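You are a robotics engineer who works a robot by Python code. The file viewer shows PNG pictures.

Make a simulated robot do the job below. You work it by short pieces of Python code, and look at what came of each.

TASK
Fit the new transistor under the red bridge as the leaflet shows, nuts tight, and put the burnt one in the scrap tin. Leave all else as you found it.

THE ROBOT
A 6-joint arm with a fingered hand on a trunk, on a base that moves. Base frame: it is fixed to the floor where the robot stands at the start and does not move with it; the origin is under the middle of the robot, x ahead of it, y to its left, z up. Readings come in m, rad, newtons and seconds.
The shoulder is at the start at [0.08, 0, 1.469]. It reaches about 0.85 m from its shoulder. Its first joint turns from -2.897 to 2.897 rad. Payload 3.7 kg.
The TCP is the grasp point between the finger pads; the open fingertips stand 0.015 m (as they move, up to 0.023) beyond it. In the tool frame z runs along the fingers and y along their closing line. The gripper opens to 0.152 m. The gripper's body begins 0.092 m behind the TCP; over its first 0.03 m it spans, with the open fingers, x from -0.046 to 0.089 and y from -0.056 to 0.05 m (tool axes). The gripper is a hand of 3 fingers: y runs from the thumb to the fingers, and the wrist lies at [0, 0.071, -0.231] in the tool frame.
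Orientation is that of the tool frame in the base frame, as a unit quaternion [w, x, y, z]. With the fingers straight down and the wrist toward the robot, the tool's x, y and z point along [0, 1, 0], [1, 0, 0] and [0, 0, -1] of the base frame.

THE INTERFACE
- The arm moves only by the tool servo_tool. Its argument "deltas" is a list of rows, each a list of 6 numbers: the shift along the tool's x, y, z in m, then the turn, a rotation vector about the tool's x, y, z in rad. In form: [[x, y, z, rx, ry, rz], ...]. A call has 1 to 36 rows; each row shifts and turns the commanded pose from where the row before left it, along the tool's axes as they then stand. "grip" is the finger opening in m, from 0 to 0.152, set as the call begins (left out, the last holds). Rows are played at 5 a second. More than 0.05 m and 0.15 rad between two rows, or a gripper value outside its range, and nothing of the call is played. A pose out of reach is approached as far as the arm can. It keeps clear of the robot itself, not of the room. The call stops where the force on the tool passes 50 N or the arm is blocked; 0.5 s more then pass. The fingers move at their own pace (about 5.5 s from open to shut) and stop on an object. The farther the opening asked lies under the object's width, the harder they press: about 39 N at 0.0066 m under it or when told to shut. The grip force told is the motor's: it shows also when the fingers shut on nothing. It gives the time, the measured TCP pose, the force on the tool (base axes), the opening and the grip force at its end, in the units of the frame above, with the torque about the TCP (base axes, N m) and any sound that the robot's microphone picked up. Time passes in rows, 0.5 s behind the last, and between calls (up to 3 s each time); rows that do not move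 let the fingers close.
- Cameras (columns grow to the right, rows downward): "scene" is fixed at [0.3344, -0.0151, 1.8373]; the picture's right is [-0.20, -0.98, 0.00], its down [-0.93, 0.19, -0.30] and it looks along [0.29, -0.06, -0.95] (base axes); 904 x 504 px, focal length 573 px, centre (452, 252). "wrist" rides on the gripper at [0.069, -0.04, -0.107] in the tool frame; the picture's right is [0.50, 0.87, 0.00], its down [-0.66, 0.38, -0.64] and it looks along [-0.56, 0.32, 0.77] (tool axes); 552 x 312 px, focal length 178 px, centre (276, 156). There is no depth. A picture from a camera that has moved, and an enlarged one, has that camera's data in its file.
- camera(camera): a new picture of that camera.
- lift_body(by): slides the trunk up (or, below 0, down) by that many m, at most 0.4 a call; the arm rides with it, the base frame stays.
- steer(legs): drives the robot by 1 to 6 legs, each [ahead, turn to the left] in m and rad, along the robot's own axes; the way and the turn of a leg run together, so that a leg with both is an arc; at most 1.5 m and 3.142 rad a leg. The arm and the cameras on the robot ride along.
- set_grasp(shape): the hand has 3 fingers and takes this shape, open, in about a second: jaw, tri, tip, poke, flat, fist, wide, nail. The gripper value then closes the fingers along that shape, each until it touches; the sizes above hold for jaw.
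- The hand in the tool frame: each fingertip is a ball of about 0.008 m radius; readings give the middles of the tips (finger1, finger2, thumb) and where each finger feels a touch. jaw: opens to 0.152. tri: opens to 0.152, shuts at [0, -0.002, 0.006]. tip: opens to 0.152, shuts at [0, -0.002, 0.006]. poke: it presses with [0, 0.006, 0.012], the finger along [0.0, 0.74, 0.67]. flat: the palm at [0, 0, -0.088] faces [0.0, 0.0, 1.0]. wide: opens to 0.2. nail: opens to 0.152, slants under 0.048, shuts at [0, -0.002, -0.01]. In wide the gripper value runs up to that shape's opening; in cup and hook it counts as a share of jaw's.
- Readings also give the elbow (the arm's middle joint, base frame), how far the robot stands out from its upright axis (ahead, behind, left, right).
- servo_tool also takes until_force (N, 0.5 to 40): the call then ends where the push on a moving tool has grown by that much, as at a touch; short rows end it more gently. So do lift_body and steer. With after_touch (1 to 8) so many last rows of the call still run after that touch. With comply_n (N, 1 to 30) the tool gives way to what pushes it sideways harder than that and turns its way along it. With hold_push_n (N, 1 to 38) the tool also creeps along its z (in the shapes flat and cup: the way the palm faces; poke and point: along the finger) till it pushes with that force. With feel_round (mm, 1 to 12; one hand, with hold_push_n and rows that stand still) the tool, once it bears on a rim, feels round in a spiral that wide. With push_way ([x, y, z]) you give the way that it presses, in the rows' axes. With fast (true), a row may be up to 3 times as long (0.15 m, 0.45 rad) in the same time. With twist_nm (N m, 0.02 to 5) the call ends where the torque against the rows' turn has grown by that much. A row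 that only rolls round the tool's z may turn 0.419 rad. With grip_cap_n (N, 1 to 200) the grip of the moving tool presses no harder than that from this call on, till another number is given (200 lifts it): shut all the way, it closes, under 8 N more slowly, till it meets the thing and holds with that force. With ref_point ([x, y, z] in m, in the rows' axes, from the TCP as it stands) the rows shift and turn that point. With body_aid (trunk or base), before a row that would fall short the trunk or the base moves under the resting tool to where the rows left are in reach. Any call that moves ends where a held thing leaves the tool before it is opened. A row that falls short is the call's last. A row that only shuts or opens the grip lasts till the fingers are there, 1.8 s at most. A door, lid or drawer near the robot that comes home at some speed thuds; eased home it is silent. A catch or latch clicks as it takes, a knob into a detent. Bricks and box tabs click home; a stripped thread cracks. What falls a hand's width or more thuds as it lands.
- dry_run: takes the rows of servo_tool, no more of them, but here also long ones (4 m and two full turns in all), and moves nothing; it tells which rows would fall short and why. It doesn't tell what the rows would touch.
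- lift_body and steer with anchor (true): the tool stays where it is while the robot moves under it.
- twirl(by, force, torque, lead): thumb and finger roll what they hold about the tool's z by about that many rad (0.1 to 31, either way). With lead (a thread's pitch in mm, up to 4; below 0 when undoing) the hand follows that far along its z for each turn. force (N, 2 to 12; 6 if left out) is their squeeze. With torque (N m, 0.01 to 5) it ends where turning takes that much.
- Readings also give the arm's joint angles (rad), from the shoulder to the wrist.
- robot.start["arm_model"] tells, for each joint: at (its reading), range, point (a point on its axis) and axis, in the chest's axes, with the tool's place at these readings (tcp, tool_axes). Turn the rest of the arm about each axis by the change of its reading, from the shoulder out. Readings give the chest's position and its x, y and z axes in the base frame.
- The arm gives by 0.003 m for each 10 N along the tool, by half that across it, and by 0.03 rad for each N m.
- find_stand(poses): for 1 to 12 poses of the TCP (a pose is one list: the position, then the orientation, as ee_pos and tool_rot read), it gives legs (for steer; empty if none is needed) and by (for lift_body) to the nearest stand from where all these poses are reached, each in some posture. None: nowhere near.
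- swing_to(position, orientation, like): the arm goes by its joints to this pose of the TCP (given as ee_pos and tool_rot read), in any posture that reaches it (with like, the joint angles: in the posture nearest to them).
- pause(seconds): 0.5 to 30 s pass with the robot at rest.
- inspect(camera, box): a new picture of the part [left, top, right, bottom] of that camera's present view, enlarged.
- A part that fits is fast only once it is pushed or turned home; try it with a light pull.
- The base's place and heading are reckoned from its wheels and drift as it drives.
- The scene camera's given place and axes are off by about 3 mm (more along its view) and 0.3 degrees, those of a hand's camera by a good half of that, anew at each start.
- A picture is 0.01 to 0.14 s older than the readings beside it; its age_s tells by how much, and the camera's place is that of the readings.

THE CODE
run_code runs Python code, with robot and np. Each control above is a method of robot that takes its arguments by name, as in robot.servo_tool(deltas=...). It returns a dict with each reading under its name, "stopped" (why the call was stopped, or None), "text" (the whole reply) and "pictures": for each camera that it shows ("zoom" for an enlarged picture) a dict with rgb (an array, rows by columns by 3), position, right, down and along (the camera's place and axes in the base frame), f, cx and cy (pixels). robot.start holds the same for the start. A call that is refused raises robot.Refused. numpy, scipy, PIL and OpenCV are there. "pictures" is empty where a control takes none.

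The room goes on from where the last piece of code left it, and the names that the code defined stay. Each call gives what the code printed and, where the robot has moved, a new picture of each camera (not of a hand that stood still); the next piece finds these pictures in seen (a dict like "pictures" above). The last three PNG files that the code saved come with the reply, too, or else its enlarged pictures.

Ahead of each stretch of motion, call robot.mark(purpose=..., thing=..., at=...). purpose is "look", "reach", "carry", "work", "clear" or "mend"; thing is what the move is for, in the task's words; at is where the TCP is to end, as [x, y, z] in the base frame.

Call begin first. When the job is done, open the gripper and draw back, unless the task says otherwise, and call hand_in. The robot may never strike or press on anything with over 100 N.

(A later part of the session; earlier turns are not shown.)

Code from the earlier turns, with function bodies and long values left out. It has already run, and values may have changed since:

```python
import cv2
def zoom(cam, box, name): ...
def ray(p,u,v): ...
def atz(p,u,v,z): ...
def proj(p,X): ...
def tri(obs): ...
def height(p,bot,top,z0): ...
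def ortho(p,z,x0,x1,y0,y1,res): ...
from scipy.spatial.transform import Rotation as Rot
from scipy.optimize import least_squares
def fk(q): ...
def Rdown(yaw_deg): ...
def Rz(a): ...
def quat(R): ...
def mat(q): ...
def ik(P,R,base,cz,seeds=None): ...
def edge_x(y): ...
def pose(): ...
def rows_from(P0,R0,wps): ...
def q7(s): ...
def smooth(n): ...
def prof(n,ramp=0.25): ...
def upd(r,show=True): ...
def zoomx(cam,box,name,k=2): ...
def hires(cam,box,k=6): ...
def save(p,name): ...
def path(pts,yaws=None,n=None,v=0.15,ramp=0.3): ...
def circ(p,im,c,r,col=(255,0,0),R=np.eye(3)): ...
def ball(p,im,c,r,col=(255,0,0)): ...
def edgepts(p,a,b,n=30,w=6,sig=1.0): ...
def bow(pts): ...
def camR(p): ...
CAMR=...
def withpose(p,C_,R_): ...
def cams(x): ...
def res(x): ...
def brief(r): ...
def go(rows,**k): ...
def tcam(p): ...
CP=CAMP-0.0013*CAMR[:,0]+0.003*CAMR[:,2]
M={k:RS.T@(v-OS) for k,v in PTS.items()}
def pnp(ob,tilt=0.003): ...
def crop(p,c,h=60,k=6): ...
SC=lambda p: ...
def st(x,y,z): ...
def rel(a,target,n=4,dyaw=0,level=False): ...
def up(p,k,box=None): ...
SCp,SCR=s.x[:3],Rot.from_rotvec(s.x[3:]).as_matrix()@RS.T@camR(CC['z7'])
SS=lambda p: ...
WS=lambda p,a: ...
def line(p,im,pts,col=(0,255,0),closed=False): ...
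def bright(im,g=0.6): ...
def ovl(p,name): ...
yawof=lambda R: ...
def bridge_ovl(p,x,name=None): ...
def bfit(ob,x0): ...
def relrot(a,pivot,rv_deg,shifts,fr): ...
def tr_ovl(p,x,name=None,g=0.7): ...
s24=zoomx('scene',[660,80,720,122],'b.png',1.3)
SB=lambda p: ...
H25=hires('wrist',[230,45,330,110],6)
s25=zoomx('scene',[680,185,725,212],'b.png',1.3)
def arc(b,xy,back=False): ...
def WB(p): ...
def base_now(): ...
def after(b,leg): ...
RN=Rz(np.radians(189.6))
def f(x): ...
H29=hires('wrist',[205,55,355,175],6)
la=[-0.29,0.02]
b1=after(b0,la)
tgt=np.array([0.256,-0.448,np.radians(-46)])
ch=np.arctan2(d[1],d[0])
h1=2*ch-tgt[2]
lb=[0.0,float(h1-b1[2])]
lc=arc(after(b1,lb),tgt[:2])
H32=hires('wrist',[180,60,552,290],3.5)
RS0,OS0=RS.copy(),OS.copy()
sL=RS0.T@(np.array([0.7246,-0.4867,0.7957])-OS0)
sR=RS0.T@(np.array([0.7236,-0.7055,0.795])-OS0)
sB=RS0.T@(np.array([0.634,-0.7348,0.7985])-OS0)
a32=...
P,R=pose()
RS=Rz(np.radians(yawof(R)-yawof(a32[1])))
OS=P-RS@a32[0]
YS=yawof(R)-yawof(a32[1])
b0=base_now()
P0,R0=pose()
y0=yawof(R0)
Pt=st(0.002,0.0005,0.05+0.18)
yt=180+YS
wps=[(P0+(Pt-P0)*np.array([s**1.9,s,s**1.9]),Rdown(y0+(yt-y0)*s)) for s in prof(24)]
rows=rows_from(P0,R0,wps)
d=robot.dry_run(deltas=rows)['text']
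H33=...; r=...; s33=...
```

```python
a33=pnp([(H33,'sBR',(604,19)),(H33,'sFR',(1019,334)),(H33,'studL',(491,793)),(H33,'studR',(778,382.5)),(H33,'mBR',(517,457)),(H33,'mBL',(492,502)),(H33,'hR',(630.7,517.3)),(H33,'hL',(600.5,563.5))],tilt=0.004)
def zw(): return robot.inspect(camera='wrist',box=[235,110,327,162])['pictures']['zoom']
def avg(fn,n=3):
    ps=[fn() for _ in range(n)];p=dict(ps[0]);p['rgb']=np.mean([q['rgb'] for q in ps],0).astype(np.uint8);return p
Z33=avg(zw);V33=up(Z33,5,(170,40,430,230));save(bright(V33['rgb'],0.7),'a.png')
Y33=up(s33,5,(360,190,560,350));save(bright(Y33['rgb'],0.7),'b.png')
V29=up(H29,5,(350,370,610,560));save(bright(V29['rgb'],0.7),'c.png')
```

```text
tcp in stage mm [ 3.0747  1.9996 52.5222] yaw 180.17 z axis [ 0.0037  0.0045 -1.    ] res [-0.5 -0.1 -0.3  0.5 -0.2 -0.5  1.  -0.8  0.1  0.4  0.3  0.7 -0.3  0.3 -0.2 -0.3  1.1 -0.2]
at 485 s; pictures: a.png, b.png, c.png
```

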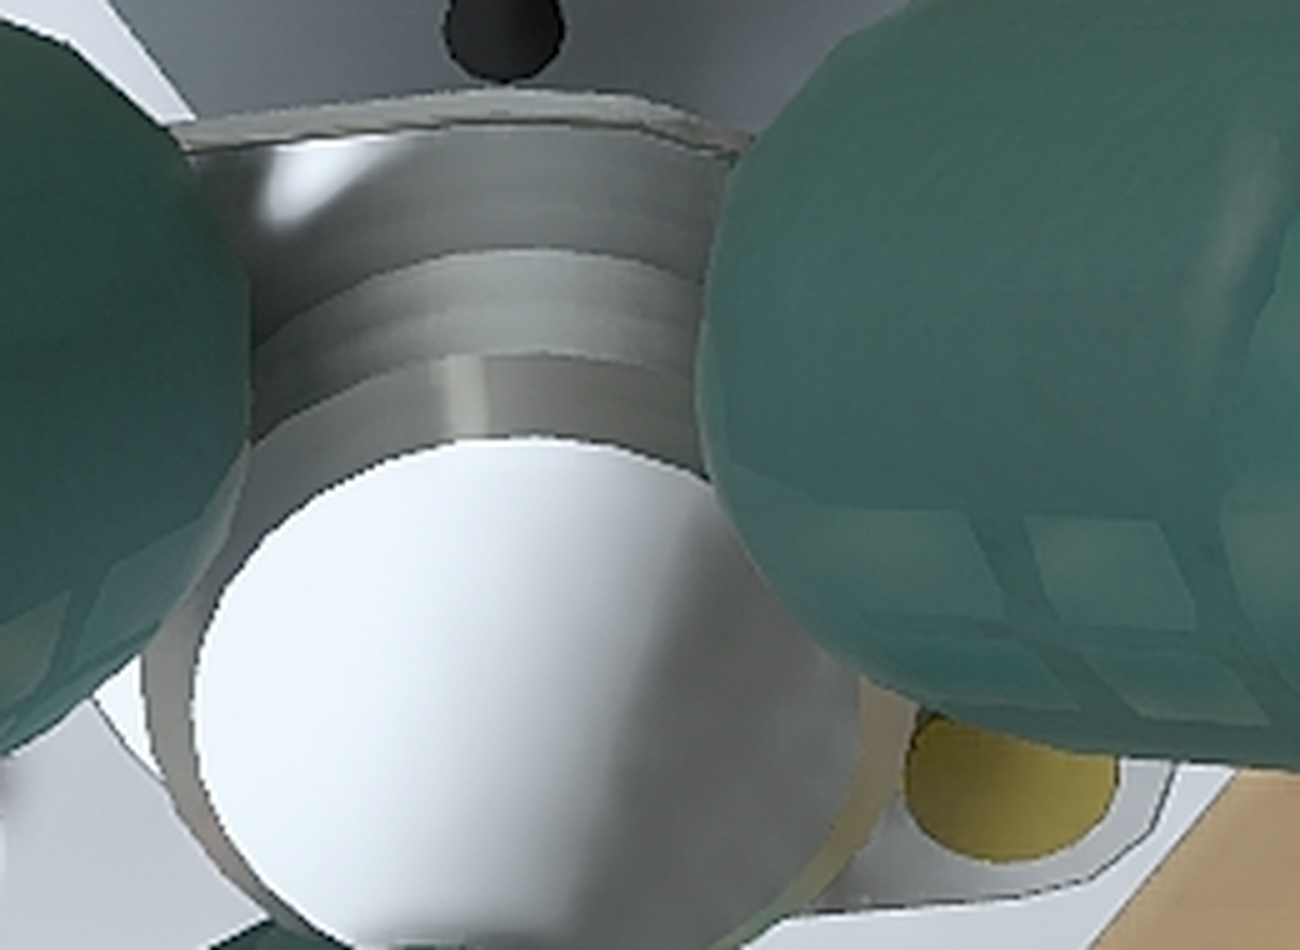

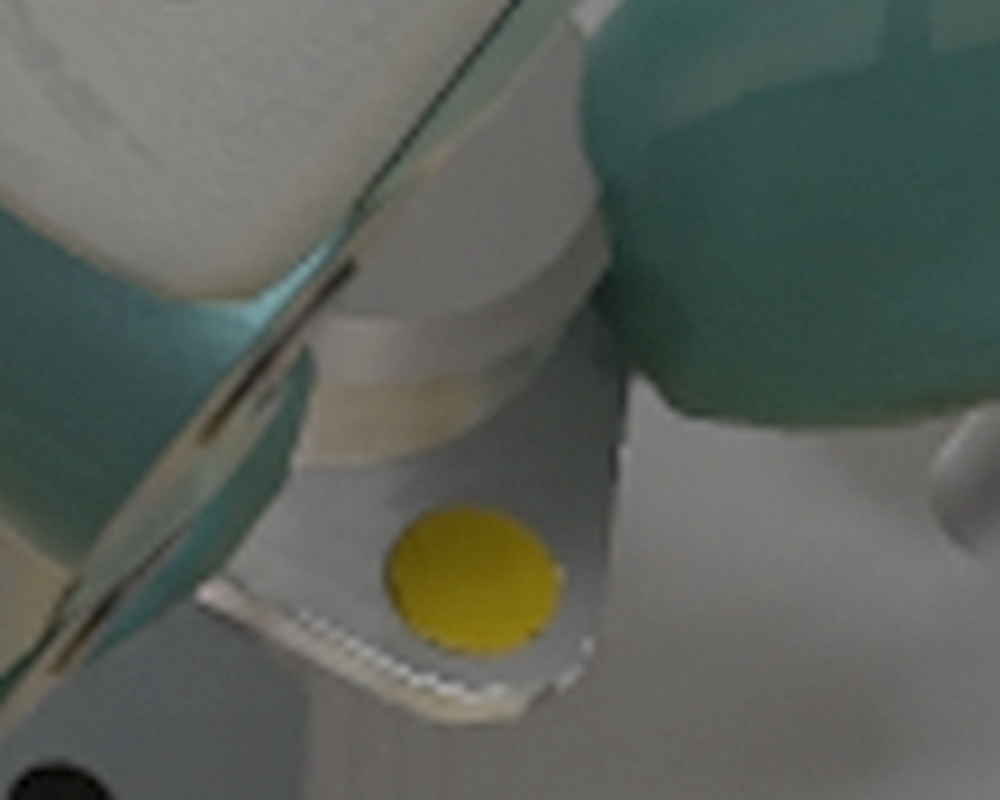

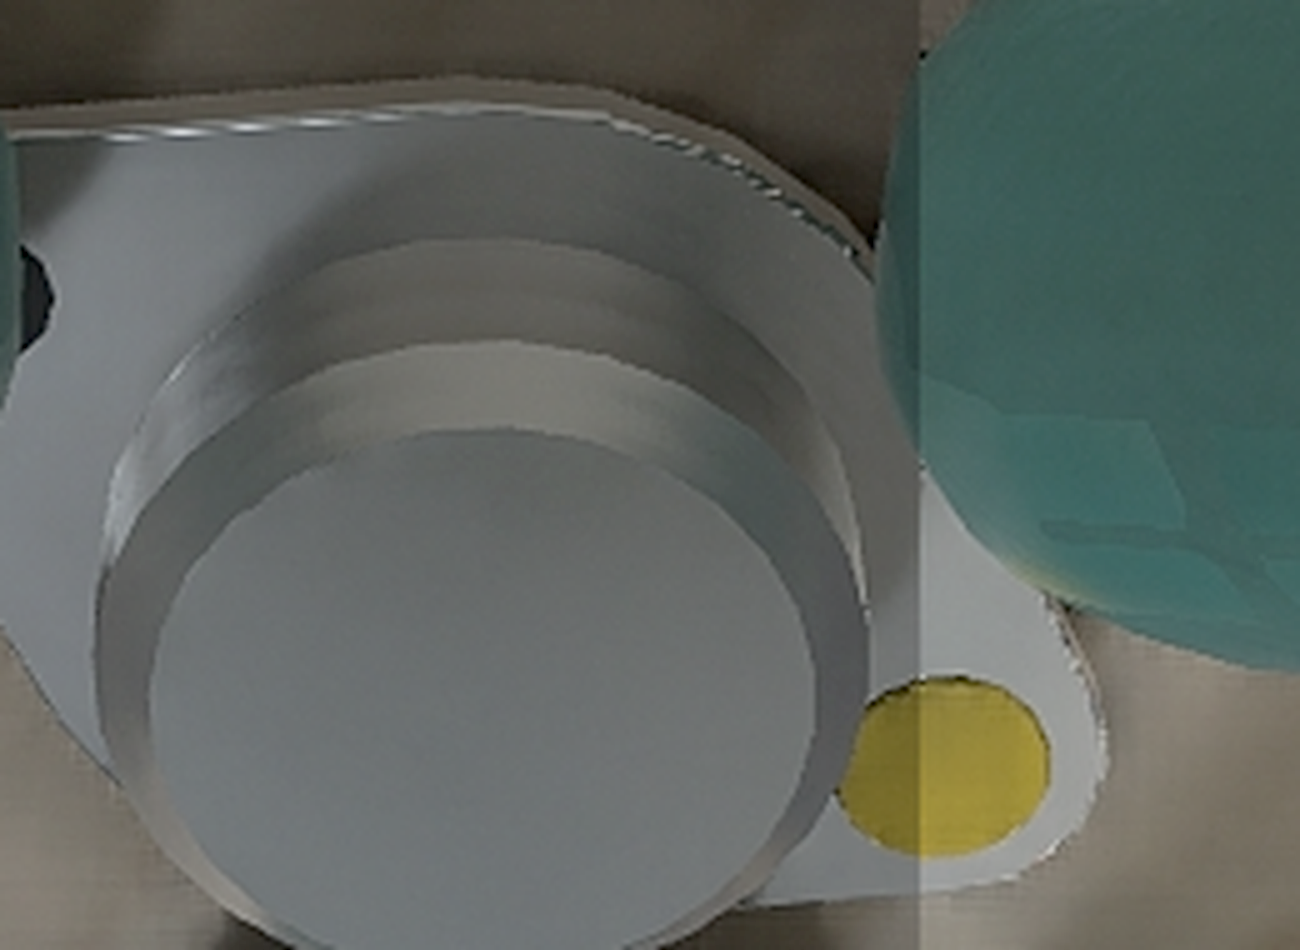

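```python
ang=np.linspace(0,2*np.pi,361)
def C3(c,r): return np.array(c)+r*np.stack([np.cos(ang),np.sin(ang),0*ang],1)
def dist(p,curve,uv): return cv2.pointPolygonTest(proj(p,curve).astype(np.float32),(float(uv[0]),float(uv[1])),True)
from scipy.spatial import ConvexHull
def model(m):
    pts=np.r_[C3([0,0,m[6]],m[4]),C3([.015,0,m[6]],m[5]),C3([-.015,0,m[6]],m[5])];fl=pts[ConvexHull(pts[:,:2]).vertices]
    return dict(top=C3([0,0,0.010],m[0]),wall=C3([0,0,m[2]],m[1]),base=C3([0,0,m[6]],m[1]),dot=C3([-.015,0,m[6]+.0004],m[3]),fl=fl)
E29=dict(top=[(485,427),(151,700),(814,700),(240,508),(720,503),(200,858),(765,858),(300,470),(660,467)],wall=[(485,341),(96,660),(869,660),(230,422),(730,420)],base=[(485,239),(250,312),(715,308)],dot=[(1051,765),(935,858),(836,790),(1020,822),(1030,712)],fl=[(200,131),(400,113),(610,119),(0,625),(100,765),(800,902),(960,886),(1100,760),(1060,630)])
E33=dict(top=[(530,437),(193,710),(860,712),(310,503),(680,468),(235,853),(815,860),(228,580)],wall=[(530,352),(142,670),(300,414),(690,375),(912,715)],base=[(535,249),(300,316),(700,282)],dot=[(1119,775),(1003,863),(905,775),(1085,830),(935,838)],fl=[(250,148),(450,126),(640,132),(95,700),(155,772),(830,912),(1000,899),(1172,775)])
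G33=dict(top=[(430,319),(560,260),(350,313)],wall=[(400,381),(540,337)],base=[(350,466),(480,423)],dot=[(388,573),(563,585),(468,505),(482,656)],fl=[(625,420),(608,570),(300,625),(400,673)])
def Tx(x,c): return x[:3]+c@Rot.from_rotvec(x[3:6]).as_matrix().T
def lsq(f,x0,h): h=np.array(h);return least_squares(f,x0,x_scale=h,jac=lambda x:np.stack([(f(x+e)-f(x-e))/2/e.sum() for e in np.diag(h)],1))
R29=RN.T@H29['tcp'][1];c29=withpose(V29,np.array([0,0,0.017])+R29@CP,R29@CAMR)
def f(x):
    md=model(x[6:]);return np.r_[[dist(c29,Tx(x,md[k]),uv)/2 for k in E29 for uv in E29[k]],x[2]/0.0003,x[3:5]/0.004]
s=lsq(f,[0,0,0,0,0,0,.0085,.01,.0085,.003,.013,.0046,.0023],[5e-5]*3+[2e-3]*3+[5e-5]*7);print(s.x*1e3,np.round(s.fun,1));MD=model(s.x[6:])
def trfit(obs,x0):
    f=lambda x:np.array([dist(c,Tx(x,MD[k]),uv)/sg for c,E,sg in obs for k in E for uv in E[k]])
    s=lsq(f,x0,[5e-5]*3+[2e-3]*3);print('tr mm',s.x[:3]*1e3,'deg',np.degrees(s.x[3:]),'rms',s.fun.std(),'sd',np.sqrt(np.diag(np.linalg.inv(s.jac.T@s.jac)))*[1e3,1e3,1e3,57,57,57]);print(' pin tips',Tx(s.x,np.array([[-.0018,.0055,-.008],[-.0018,-.0055,-.008]]))*1e3);return s.x
xw=trfit([(WS(V33,a33),E33,2)],[0,0,.035,0,0,0])
x33=trfit([(WS(V33,a33),E33,2),(SS(Y33),G33,4)],[0,0,.035,0,0,0])
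def show(c,x,name):
    im=bright(c['rgb'],0.7)
    for k in MD: line(c,im,Tx(x,MD[k]),(255,0,0),True)
    save(im,name)
show(WS(V33,a33),x33,'a.png');show(SS(Y33),x33,'b.png')
```

```text
[-1.9381  0.5719 -1.2098 -9.3972 -2.4623  3.5912  8.6923  9.721   7.7527  2.9395 13.0578  4.3566  2.0369] [ 0.1  2.6  3.1 -2.1 -0.6 -0.7 -2.  -1.2  0.2 -1.  -6.7 -7.4 -1.6  0.5  6.7  6.3  4.5  0.8  0.2 -2.6  3.2 -1.2 -1.4 -1.2 -2.4  1.8  3.9 -0.1  1.2
  1.2 -2.2 -4.  -2.3 -0.6]
tr mm [-0.3193  2.1829 34.4448] deg [-0.9919  1.9463  3.4616] rms 2.8940169911056137 sd [0.071  0.1031 0.1637 0.1869 0.1517 0.1895]
 pin tips [[-2.7159  7.4173 26.4232]
 [-2.0487 -3.561  26.6022]]
tr mm [ 0.0898  1.6265 35.3695] deg [-1.4415  1.427   2.9383] rms 2.6740859504470254 sd [0.0291 0.0426 0.0519 0.1658 0.1307 0.1752]
 pin tips [[-2.1848  6.8196 27.2857]
 [-1.6176 -4.1624 27.5553]]
at 485 s; pictures: a.png, b.png
```

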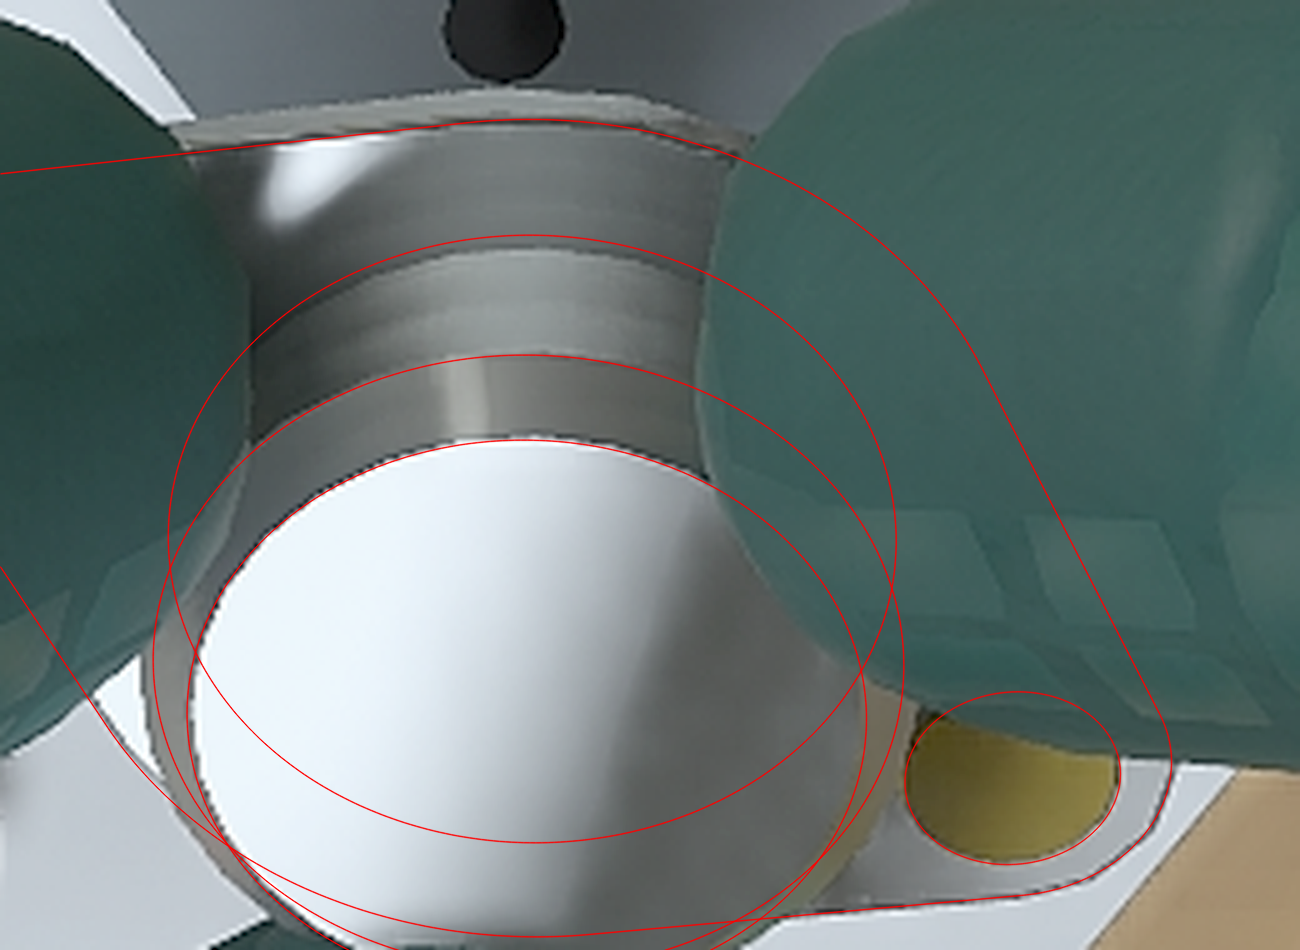

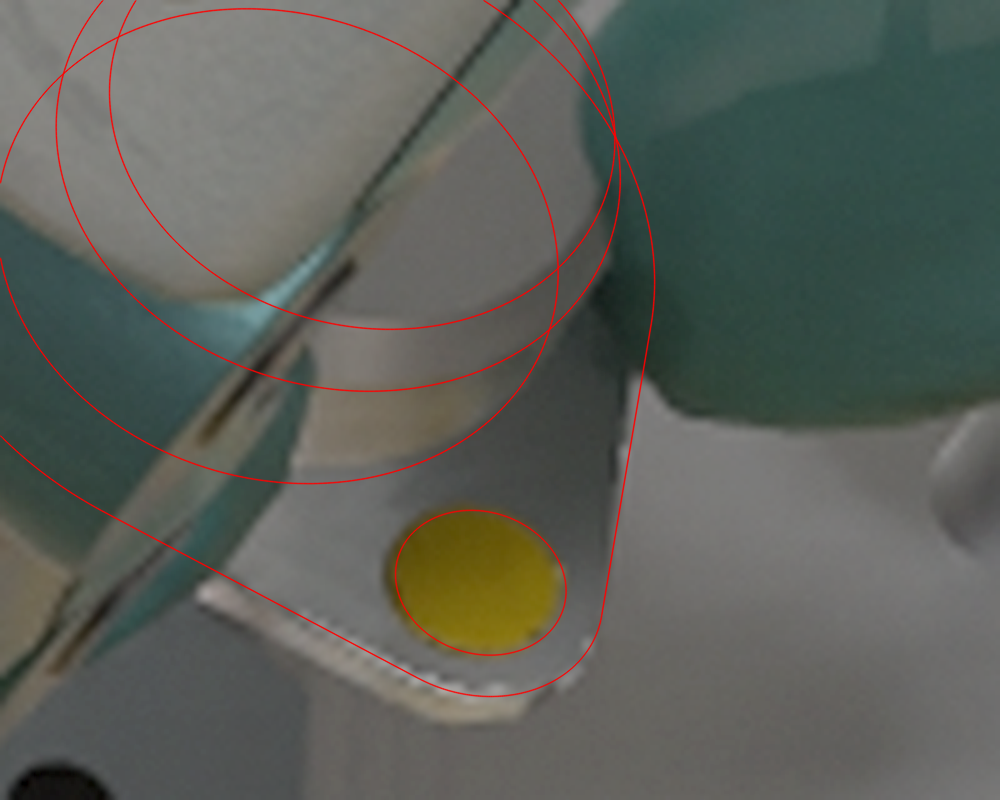

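```python
def model2(m):
    md=model(m[:7]);md['base']=C3([0,0,m[6]],m[7]);return md
def f(x):
    md=model2(x[6:]);return np.r_[[dist(c29,Tx(x,md[k]),uv)/2 for k in E29 for uv in E29[k]],x[2]/0.0002,x[3:5]/0.004]
s=lsq(f,[0,0,0,0,0,0,.0085,.01,.0085,.003,.013,.0046,.0023,.0095],[5e-5]*3+[2e-3]*3+[5e-5]*8);print(s.x*1e3,np.round(s.fun,1));MD=model2(s.x[6:])
xw=trfit([(WS(V33,a33),E33,2)],[0,0,.035,0,0,0])
x33=trfit([(WS(V33,a33),E33,2),(SS(Y33),G33,4)],[0,0,.035,0,0,0])
show(WS(V33,a33),x33,'a.png');show(SS(Y33),x33,'b.png')
```

```text
[-1.6354  0.206  -0.3724  1.7639 -1.7761 -0.5893  8.6104  9.9725  8.3554  2.9461 12.8296  4.3737  1.6692  9.1646] [ 0.4  2.5  2.4 -2.2 -0.6 -0.1 -2.3 -1.1  0.5 -1.1  0.5 -0.7 -0.4  1.8  1.9  0.6 -2.4  0.5 -0.5 -1.9  2.2 -0.1  2.2  0.5 -1.4 -0.2  1.  -1.7  0.7
  1.  -2.2 -1.9  0.4 -0.4]
tr mm [-0.0428  1.9319 35.184 ] deg [0.1774 1.9841 3.3942] rms 1.3270381310489072 sd [0.0686 0.0978 0.1591 0.1755 0.1445 0.1802]
 pin tips [[-2.4414  7.3322 27.2736]
 [-1.7909 -3.6485 27.2283]]
tr mm [ 0.0663  1.7731 35.4398] deg [0.0211 1.8632 3.2494] rms 1.3156417770783582 sd [0.0286 0.0403 0.0505 0.1607 0.1274 0.1694]
 pin tips [[-2.3016  7.1578 27.5096]
 [-1.6783 -3.8245 27.4955]]
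at 485 s; pictures: a.png, b.png
```

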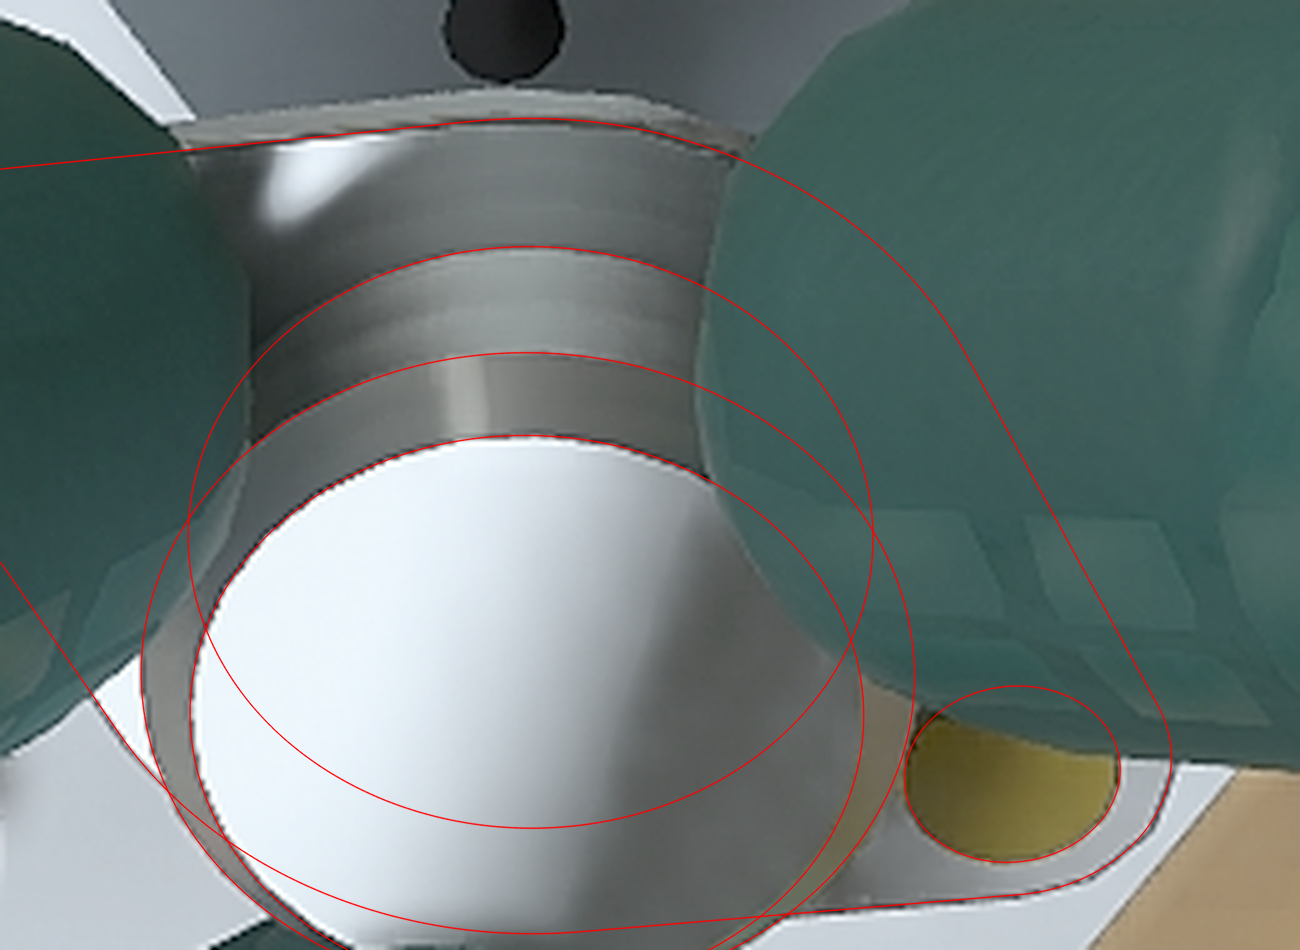

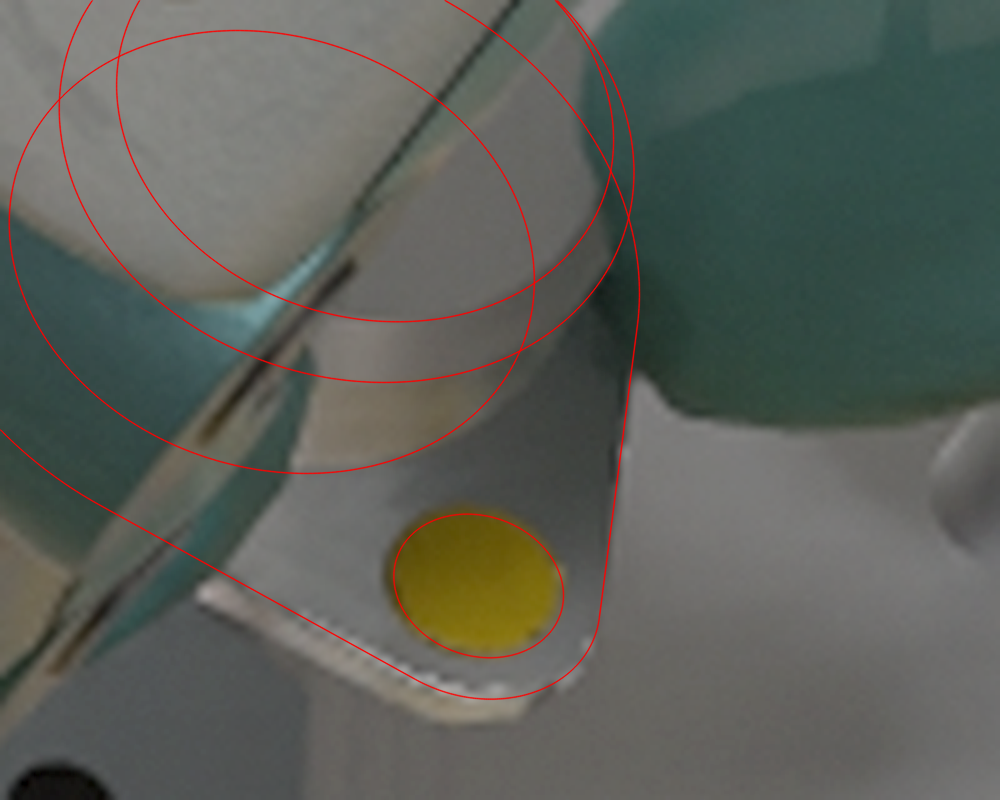

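```python
def objmove(a,pivot,rv,target,n):
    """rows that turn a held thing by rv about pivot and bring pivot to target; sideways first, then down"""
    ss=prof(n,0.3);d=np.array(target)-np.array(pivot);fr=[min(1,1.5*s) for s in ss]
    return relrot(a,pivot,np.degrees(rv),[d*[k,k,s] for k,s in zip(fr,ss)],fr)
rows=objmove(a33,x33[:3],-x33[3:],[0,0,0.011],7);d=robot.dry_run(deltas=rows)['text'];print(d)
if d.startswith('every'):
    r=go(rows,until_force=2.5)
    H34=hires('wrist',[160,15,400,200],5);save(bright(H34['rgb'],0.8),'a.png')
    V34=up(avg(zw),5,(170,40,430,230))
    s34=robot.inspect(camera='scene',box=[665,72,735,118])['pictures']['zoom'];Y34=up(s34,4,(280,250,520,440));save(bright(Y34['rgb'],0.7),'b.png')
    show(WS(V34,a33),x33,'c.png')
```

```text
every row is in reach
fingertips at the last pose, as now bent (base frame): [[0.82, -0.661, 0.851], [0.819, -0.632, 0.851], [0.843, -0.648, 0.852]]
t 486.5 stop None pos [0.8277, -0.6465, 0.8575] yaw 178.9 F [0.6, -0.1, 0.5] T [0.0, -0.02, 0.0] w 0.015 ff 8.0 
 tips [[0.0134, 0.008, 0.0059], [-0.0157, 0.0093, 0.0062], [0.001, -0.0148, 0.0061]] q [-0.545, 0.569, 0.0, 1.37, 0.185, -1.23, 2.88]
  > touch: [[0.0083, 0.0071, 0.0062], [-0.0093, 0.0067, 0.0072], [-0.001, -0.0147, 0.015]]
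  > joints allow a turn about the tool's z of: [0.0, -1.745]
at 486 s; pictures: scene, wrist, a.png, b.png, c.png
```

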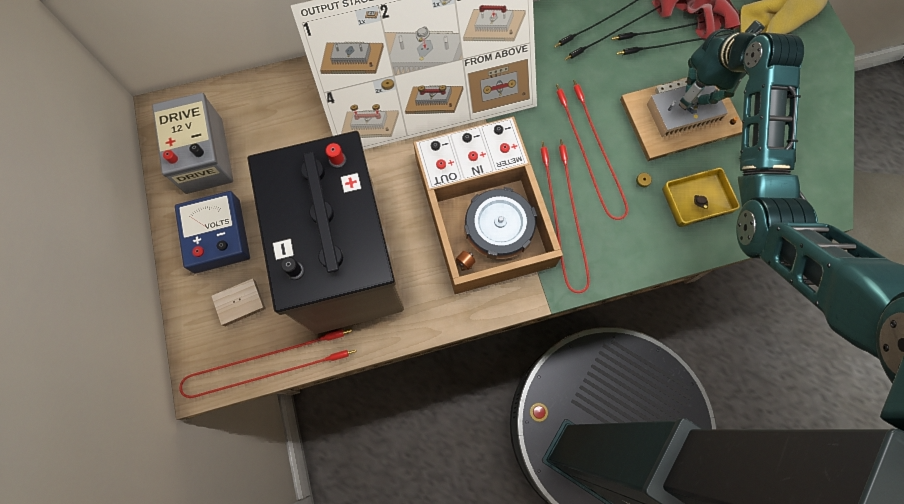

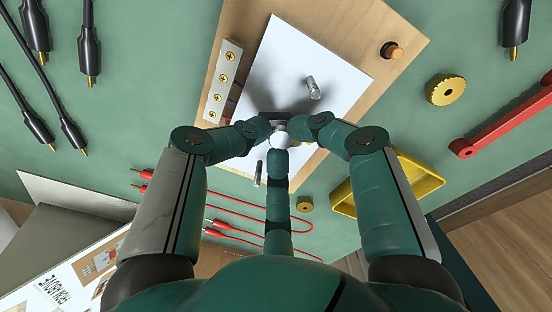

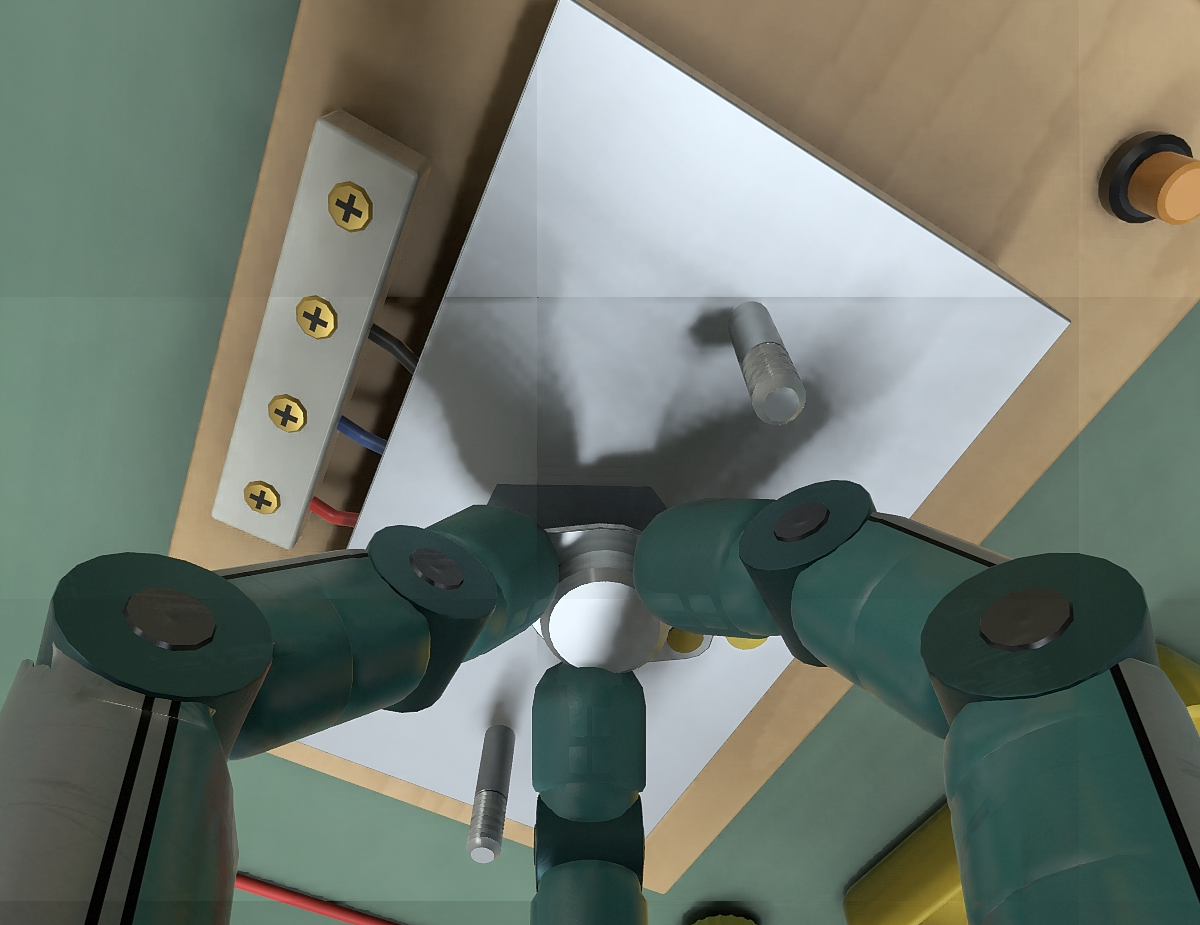

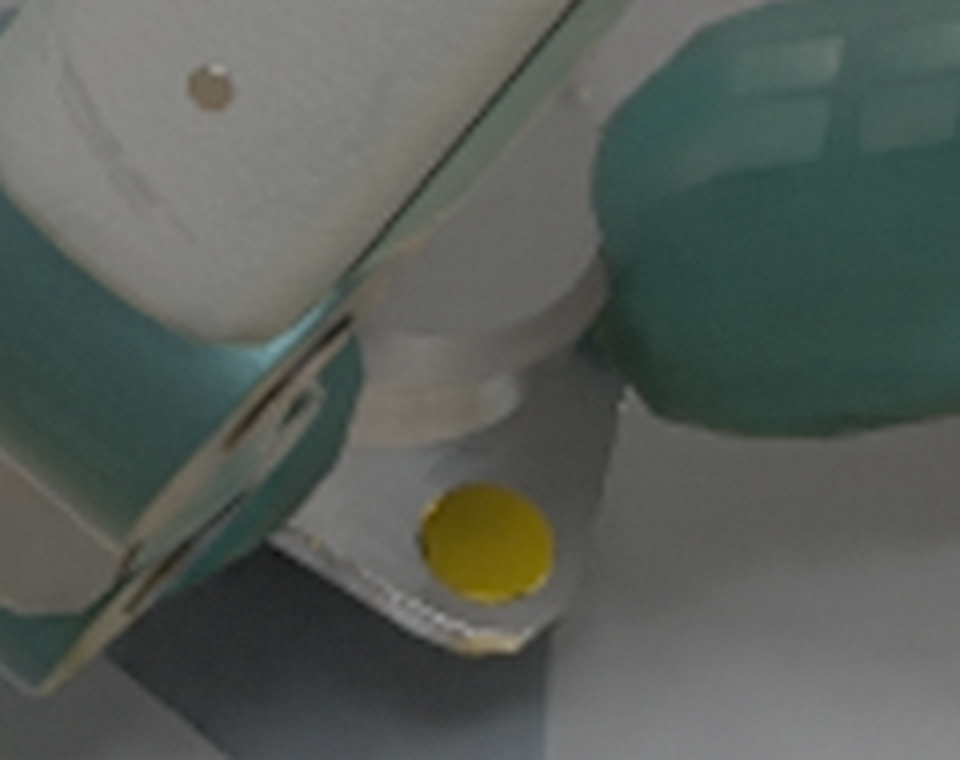

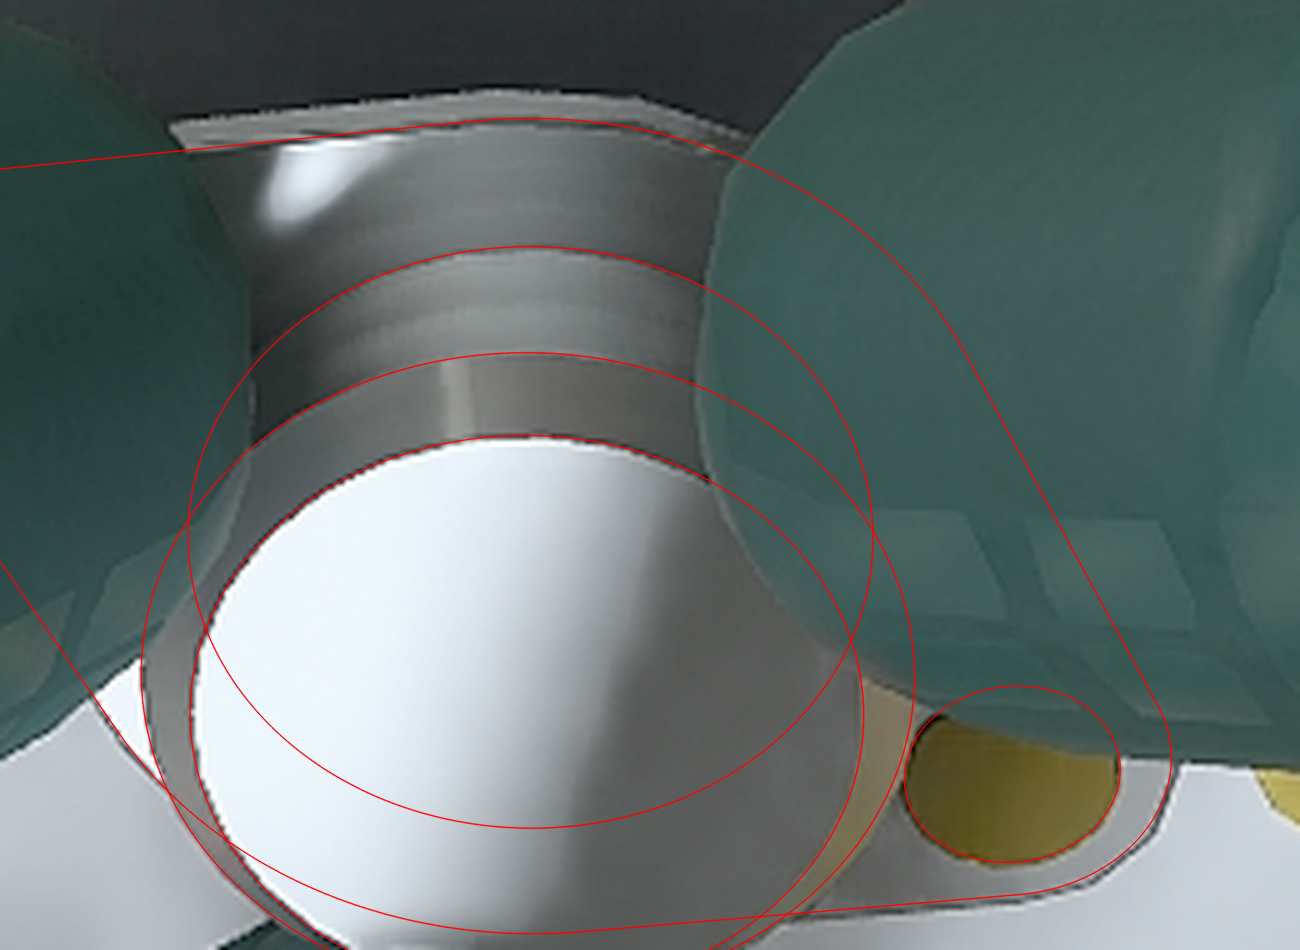

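```python
a34=pnp([(H34,'sBR',(560,-1)),(H34,'sFR',(1071,322)),(H34,'studL',(483,855.5)),(H34,'studR',(781.5,406)),(H34,'mBR',(497,484))],tilt=0.004)
D=a34[1]@a33[1].T;x34=np.r_[a34[0]+D@(x33[:3]-a33[0]),Rot.from_matrix(D@Rot.from_rotvec(x33[3:]).as_matrix()).as_rotvec()]
print(x34[:3]*1e3,np.degrees(x34[3:]),Tx(x34,np.array([[-.0018,.0055,-.008],[-.0018,-.0055,-.008]]))*1e3)
print(tri([(WS(V34,a34),1010,777),(SS(Y34),487,543)]))
if np.abs(x34[:2]).max()<0.0012:
    robot.mark(purpose='work',thing='new transistor, into its socket',at=[*map(float,st(0.003,0,0.017))])
    dz=[0.001,0.003,0.005,0.007,0.0085,0.010,0.011,0.012,0.013]
    r=go(relrot(a34,x34[:3],[0,0,0],[[-x34[0],-x34[1],-z] for z in dz],[0]*len(dz)),until_force=4)
    H35=hires('wrist',[160,15,400,200],5);save(bright(H35['rgb'],0.8),'a.png')
    V35=up(avg(zw),5,(170,40,430,230))
    s35=robot.inspect(camera='scene',box=[665,72,735,118])['pictures']['zoom'];Y35=up(s35,4,(260,290,500,480));show(SS(Y35),np.array([0,0,0.0003,0,0,0]),'b.png')
    show(WS(V35,a33),x33,'c.png')
```

```text
tcp in stage mm [ 2.5303 -0.2709 27.0695] yaw 176.75 z axis [ 0.0332 -0.0003 -0.9995] res [ 0.1 -1.6 -0.9  1.2  0.8 -0.2 -0.7 -0.9  1.   2.2  1.   0.2]
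[ 0.0142 -0.3959  9.9066] [-0.1844  0.1862 -0.1833] [[-1.7942  5.0841  1.8948]
 [-1.8293 -5.9158  1.9303]]
(array([-0.015 , -0.0002,  0.0119]), [1.5567866351004847e-05, 1.556786635099138e-05])
t 488.1 stop stopped in row 6: the force on the tool changed by as much as was asked; the commanded pose now lies on the row's line, as far along as the tool got pos [0.8286, -0.6473, 0.8531] yaw 178.9 F [0.3, -0.5, 0.6] T [0.0, -0.01, 0.0] w 0.016 ff 7.5 
 tips [[0.0134, 0.008, 0.0059], [-0.0157, 0.0093, 0.0062], [0.001, -0.0148, 0.0061]] q [-0.546, 0.562, 0.0, 1.361, 0.185, -1.211, 2.878]
  > touch: [[0.0082, 0.0074, 0.0063], [-0.0093, 0.0076, 0.0058], [-0.0007, -0.0163, 0.0151]]
  > joints allow a turn about the tool's z of: [0.0, -1.745]
  > stopped in row 6: the force on the tool changed by as much as was asked; the commanded pose now lies on the row's line, as far along as the tool got
at 488 s; pictures: scene, wrist, a.png, b.png, c.png
```

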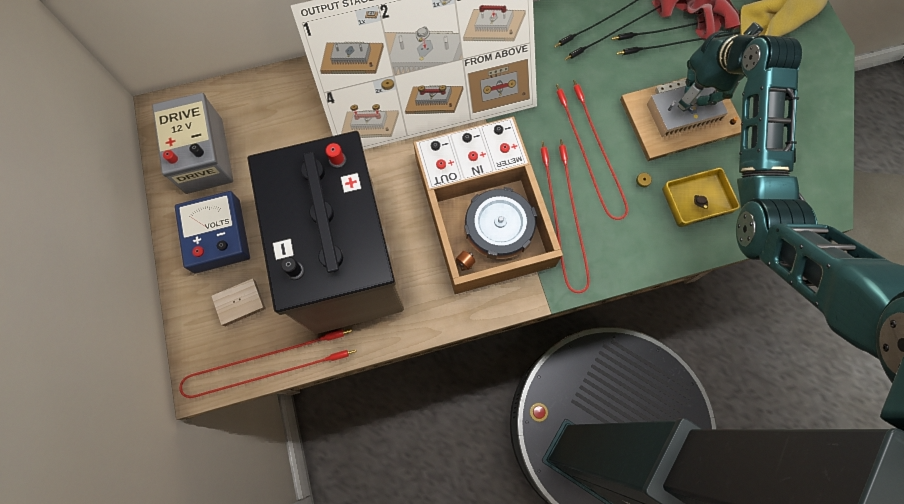

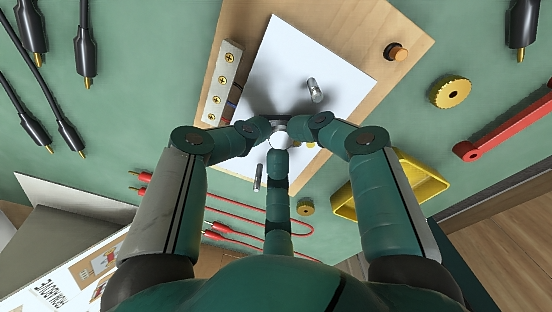

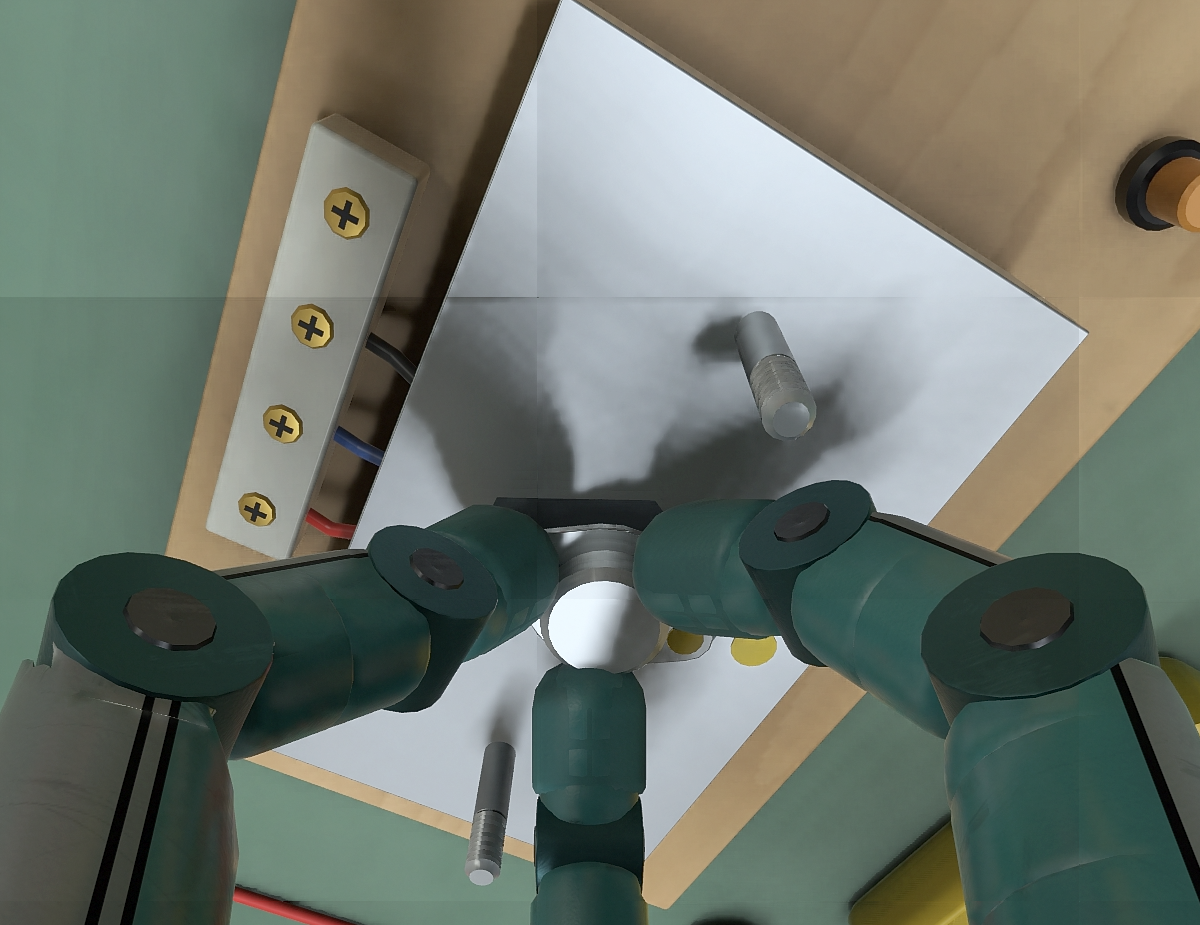

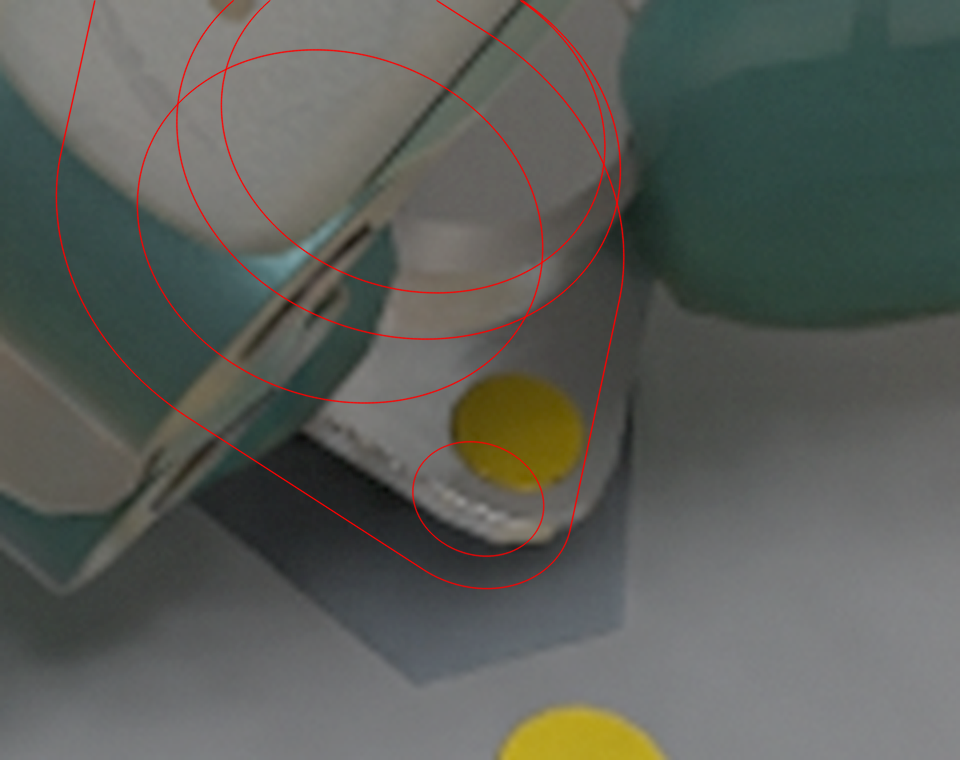

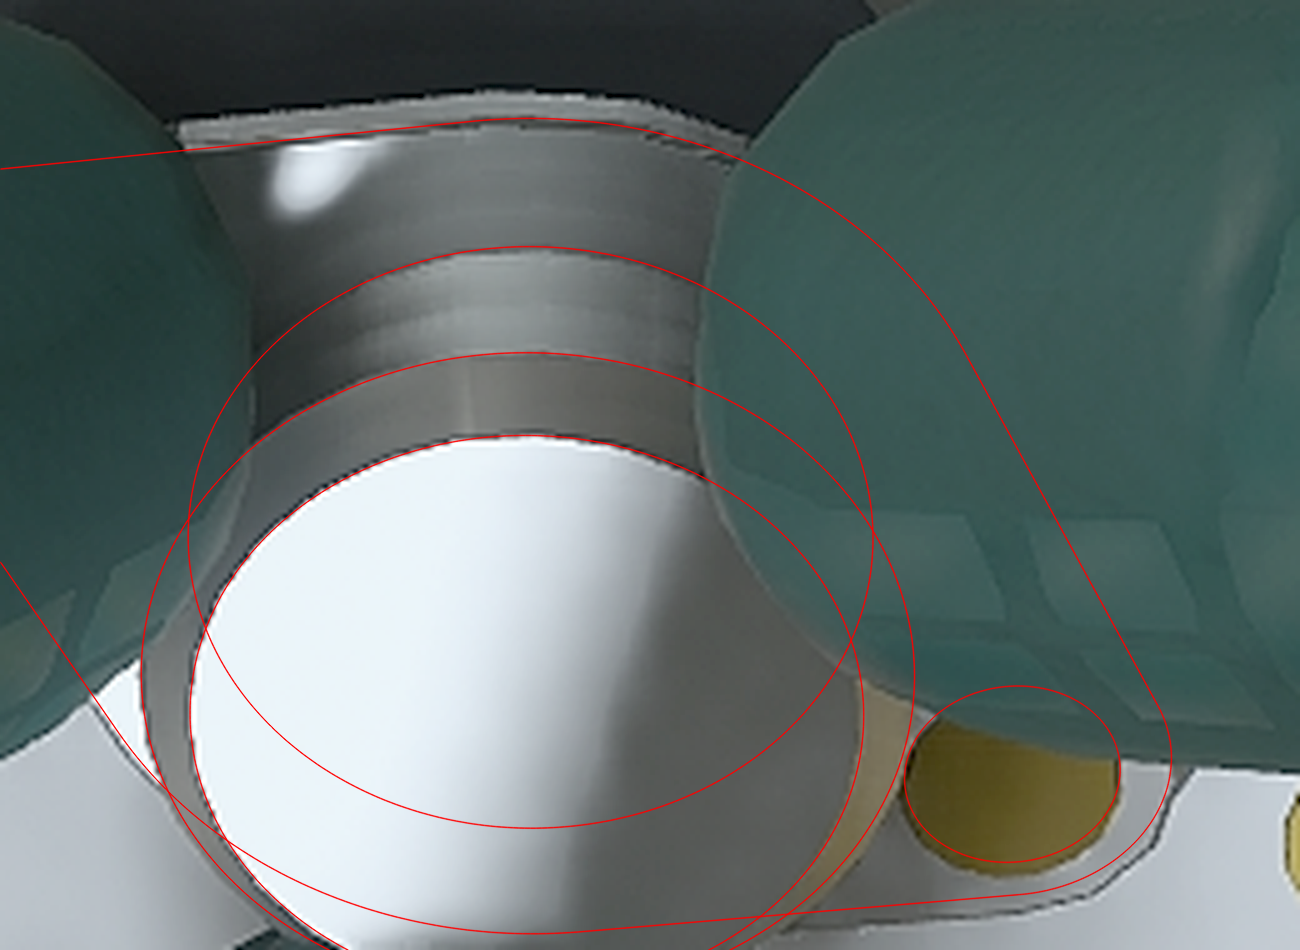

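```python
a35=pnp([(H35,'sBR',(563,-1)),(H35,'sFR',(1089,333)),(H35,'studL',(482,877.5)),(H35,'studR',(792,419.5)),(H35,'mBR',(497,497)),(H35,'dot',(754,648))],tilt=0.004)
D=a35[1]@a33[1].T;x35=np.r_[a35[0]+D@(x33[:3]-a33[0]),Rot.from_matrix(D@Rot.from_rotvec(x33[3:]).as_matrix()).as_rotvec()]
print(x35[:3]*1e3,np.degrees(x35[3:]));print(tri([(WS(V35,a35),1010,785),(SS(Y35),517,433)]))
U=up(s25,1.3);Uw=WB(up(H25,2));Us=withpose(U,OS0+RS0@SCp,RS0@SCR)
y_,b_=tri([(Uw,654,484),(Us,652,494)])[0],tri([(Uw,443,332),(Us,469,289)])[0];print(y_,b_,np.linalg.norm(y_-b_));tl=np.arcsin((y_-b_)[2]/0.03);print(np.degrees(tl),'pin length',np.tan(tl)*0.0212)
```

```text
tcp in stage mm [ 2.8406  0.0966 22.1606] yaw 176.80 z axis [ 0.038  -0.0045 -0.9993] res [ 0.3 -1.5 -0.9  0.9  0.6 -0.  -0.6 -0.5  1.1  2.3 -0.2 -0.5  0.7 -0.4]
[ 0.4084 -0.1021  4.9864] [-0.423  -0.0936 -0.1372]
(array([-0.0146,  0.0001,  0.0073]), [4.855445881606913e-05, 4.855445881610458e-05])
[ 0.6429 -0.5837  0.7977] [ 0.6702 -0.5805  0.7854] 0.0300513822994527
24.13799484246295 pin length 0.009500094808348238
at 488 s; pictures: none, as the robot has not moved
```

```python
dz=np.arange(1,11)*0.001
r=go(relrot(a35,x35[:3],[0,0,0],[[-0.0003,0,-z] for z in dz],[0]*len(dz)),until_force=12,grip_cap_n=12)
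H36=hires('wrist',[160,15,400,200],5);save(bright(H36['rgb'],0.8),'a.png')
V36=up(avg(zw),5,(170,40,430,230))
s36=robot.inspect(camera='scene',box=[665,72,735,118])['pictures']['zoom'];Y36=up(s36,4,(260,290,500,480));show(SS(Y36),np.array([0,0,0.0003,0,0,0]),'b.png')
show(WS(V36,a33),x33,'c.png')
```

```text
t 490.6 stop None pos [0.8289, -0.6459, 0.8476] yaw 178.8 F [-0.2, 0.0, 7.9] T [-0.01, 0.01, -0.01] w 0.0163 ff 11.9 
 tips [[0.0138, 0.0072, 0.0047], [-0.0155, 0.0084, 0.0061], [0.001, -0.0148, 0.0061]] q [-0.545, 0.562, 0.0, 1.339, 0.188, -1.19, 2.873]
  > touch: [[0.01, 0.0071, 0.0088], [-0.0104, 0.0066, 0.0079], [-0.0013, -0.0162, 0.0143]]
  > joints allow a turn about the tool's z of: [0.0, -1.571]
  > heard: snap
at 491 s; pictures: scene, wrist, a.png, b.png, c.png
```

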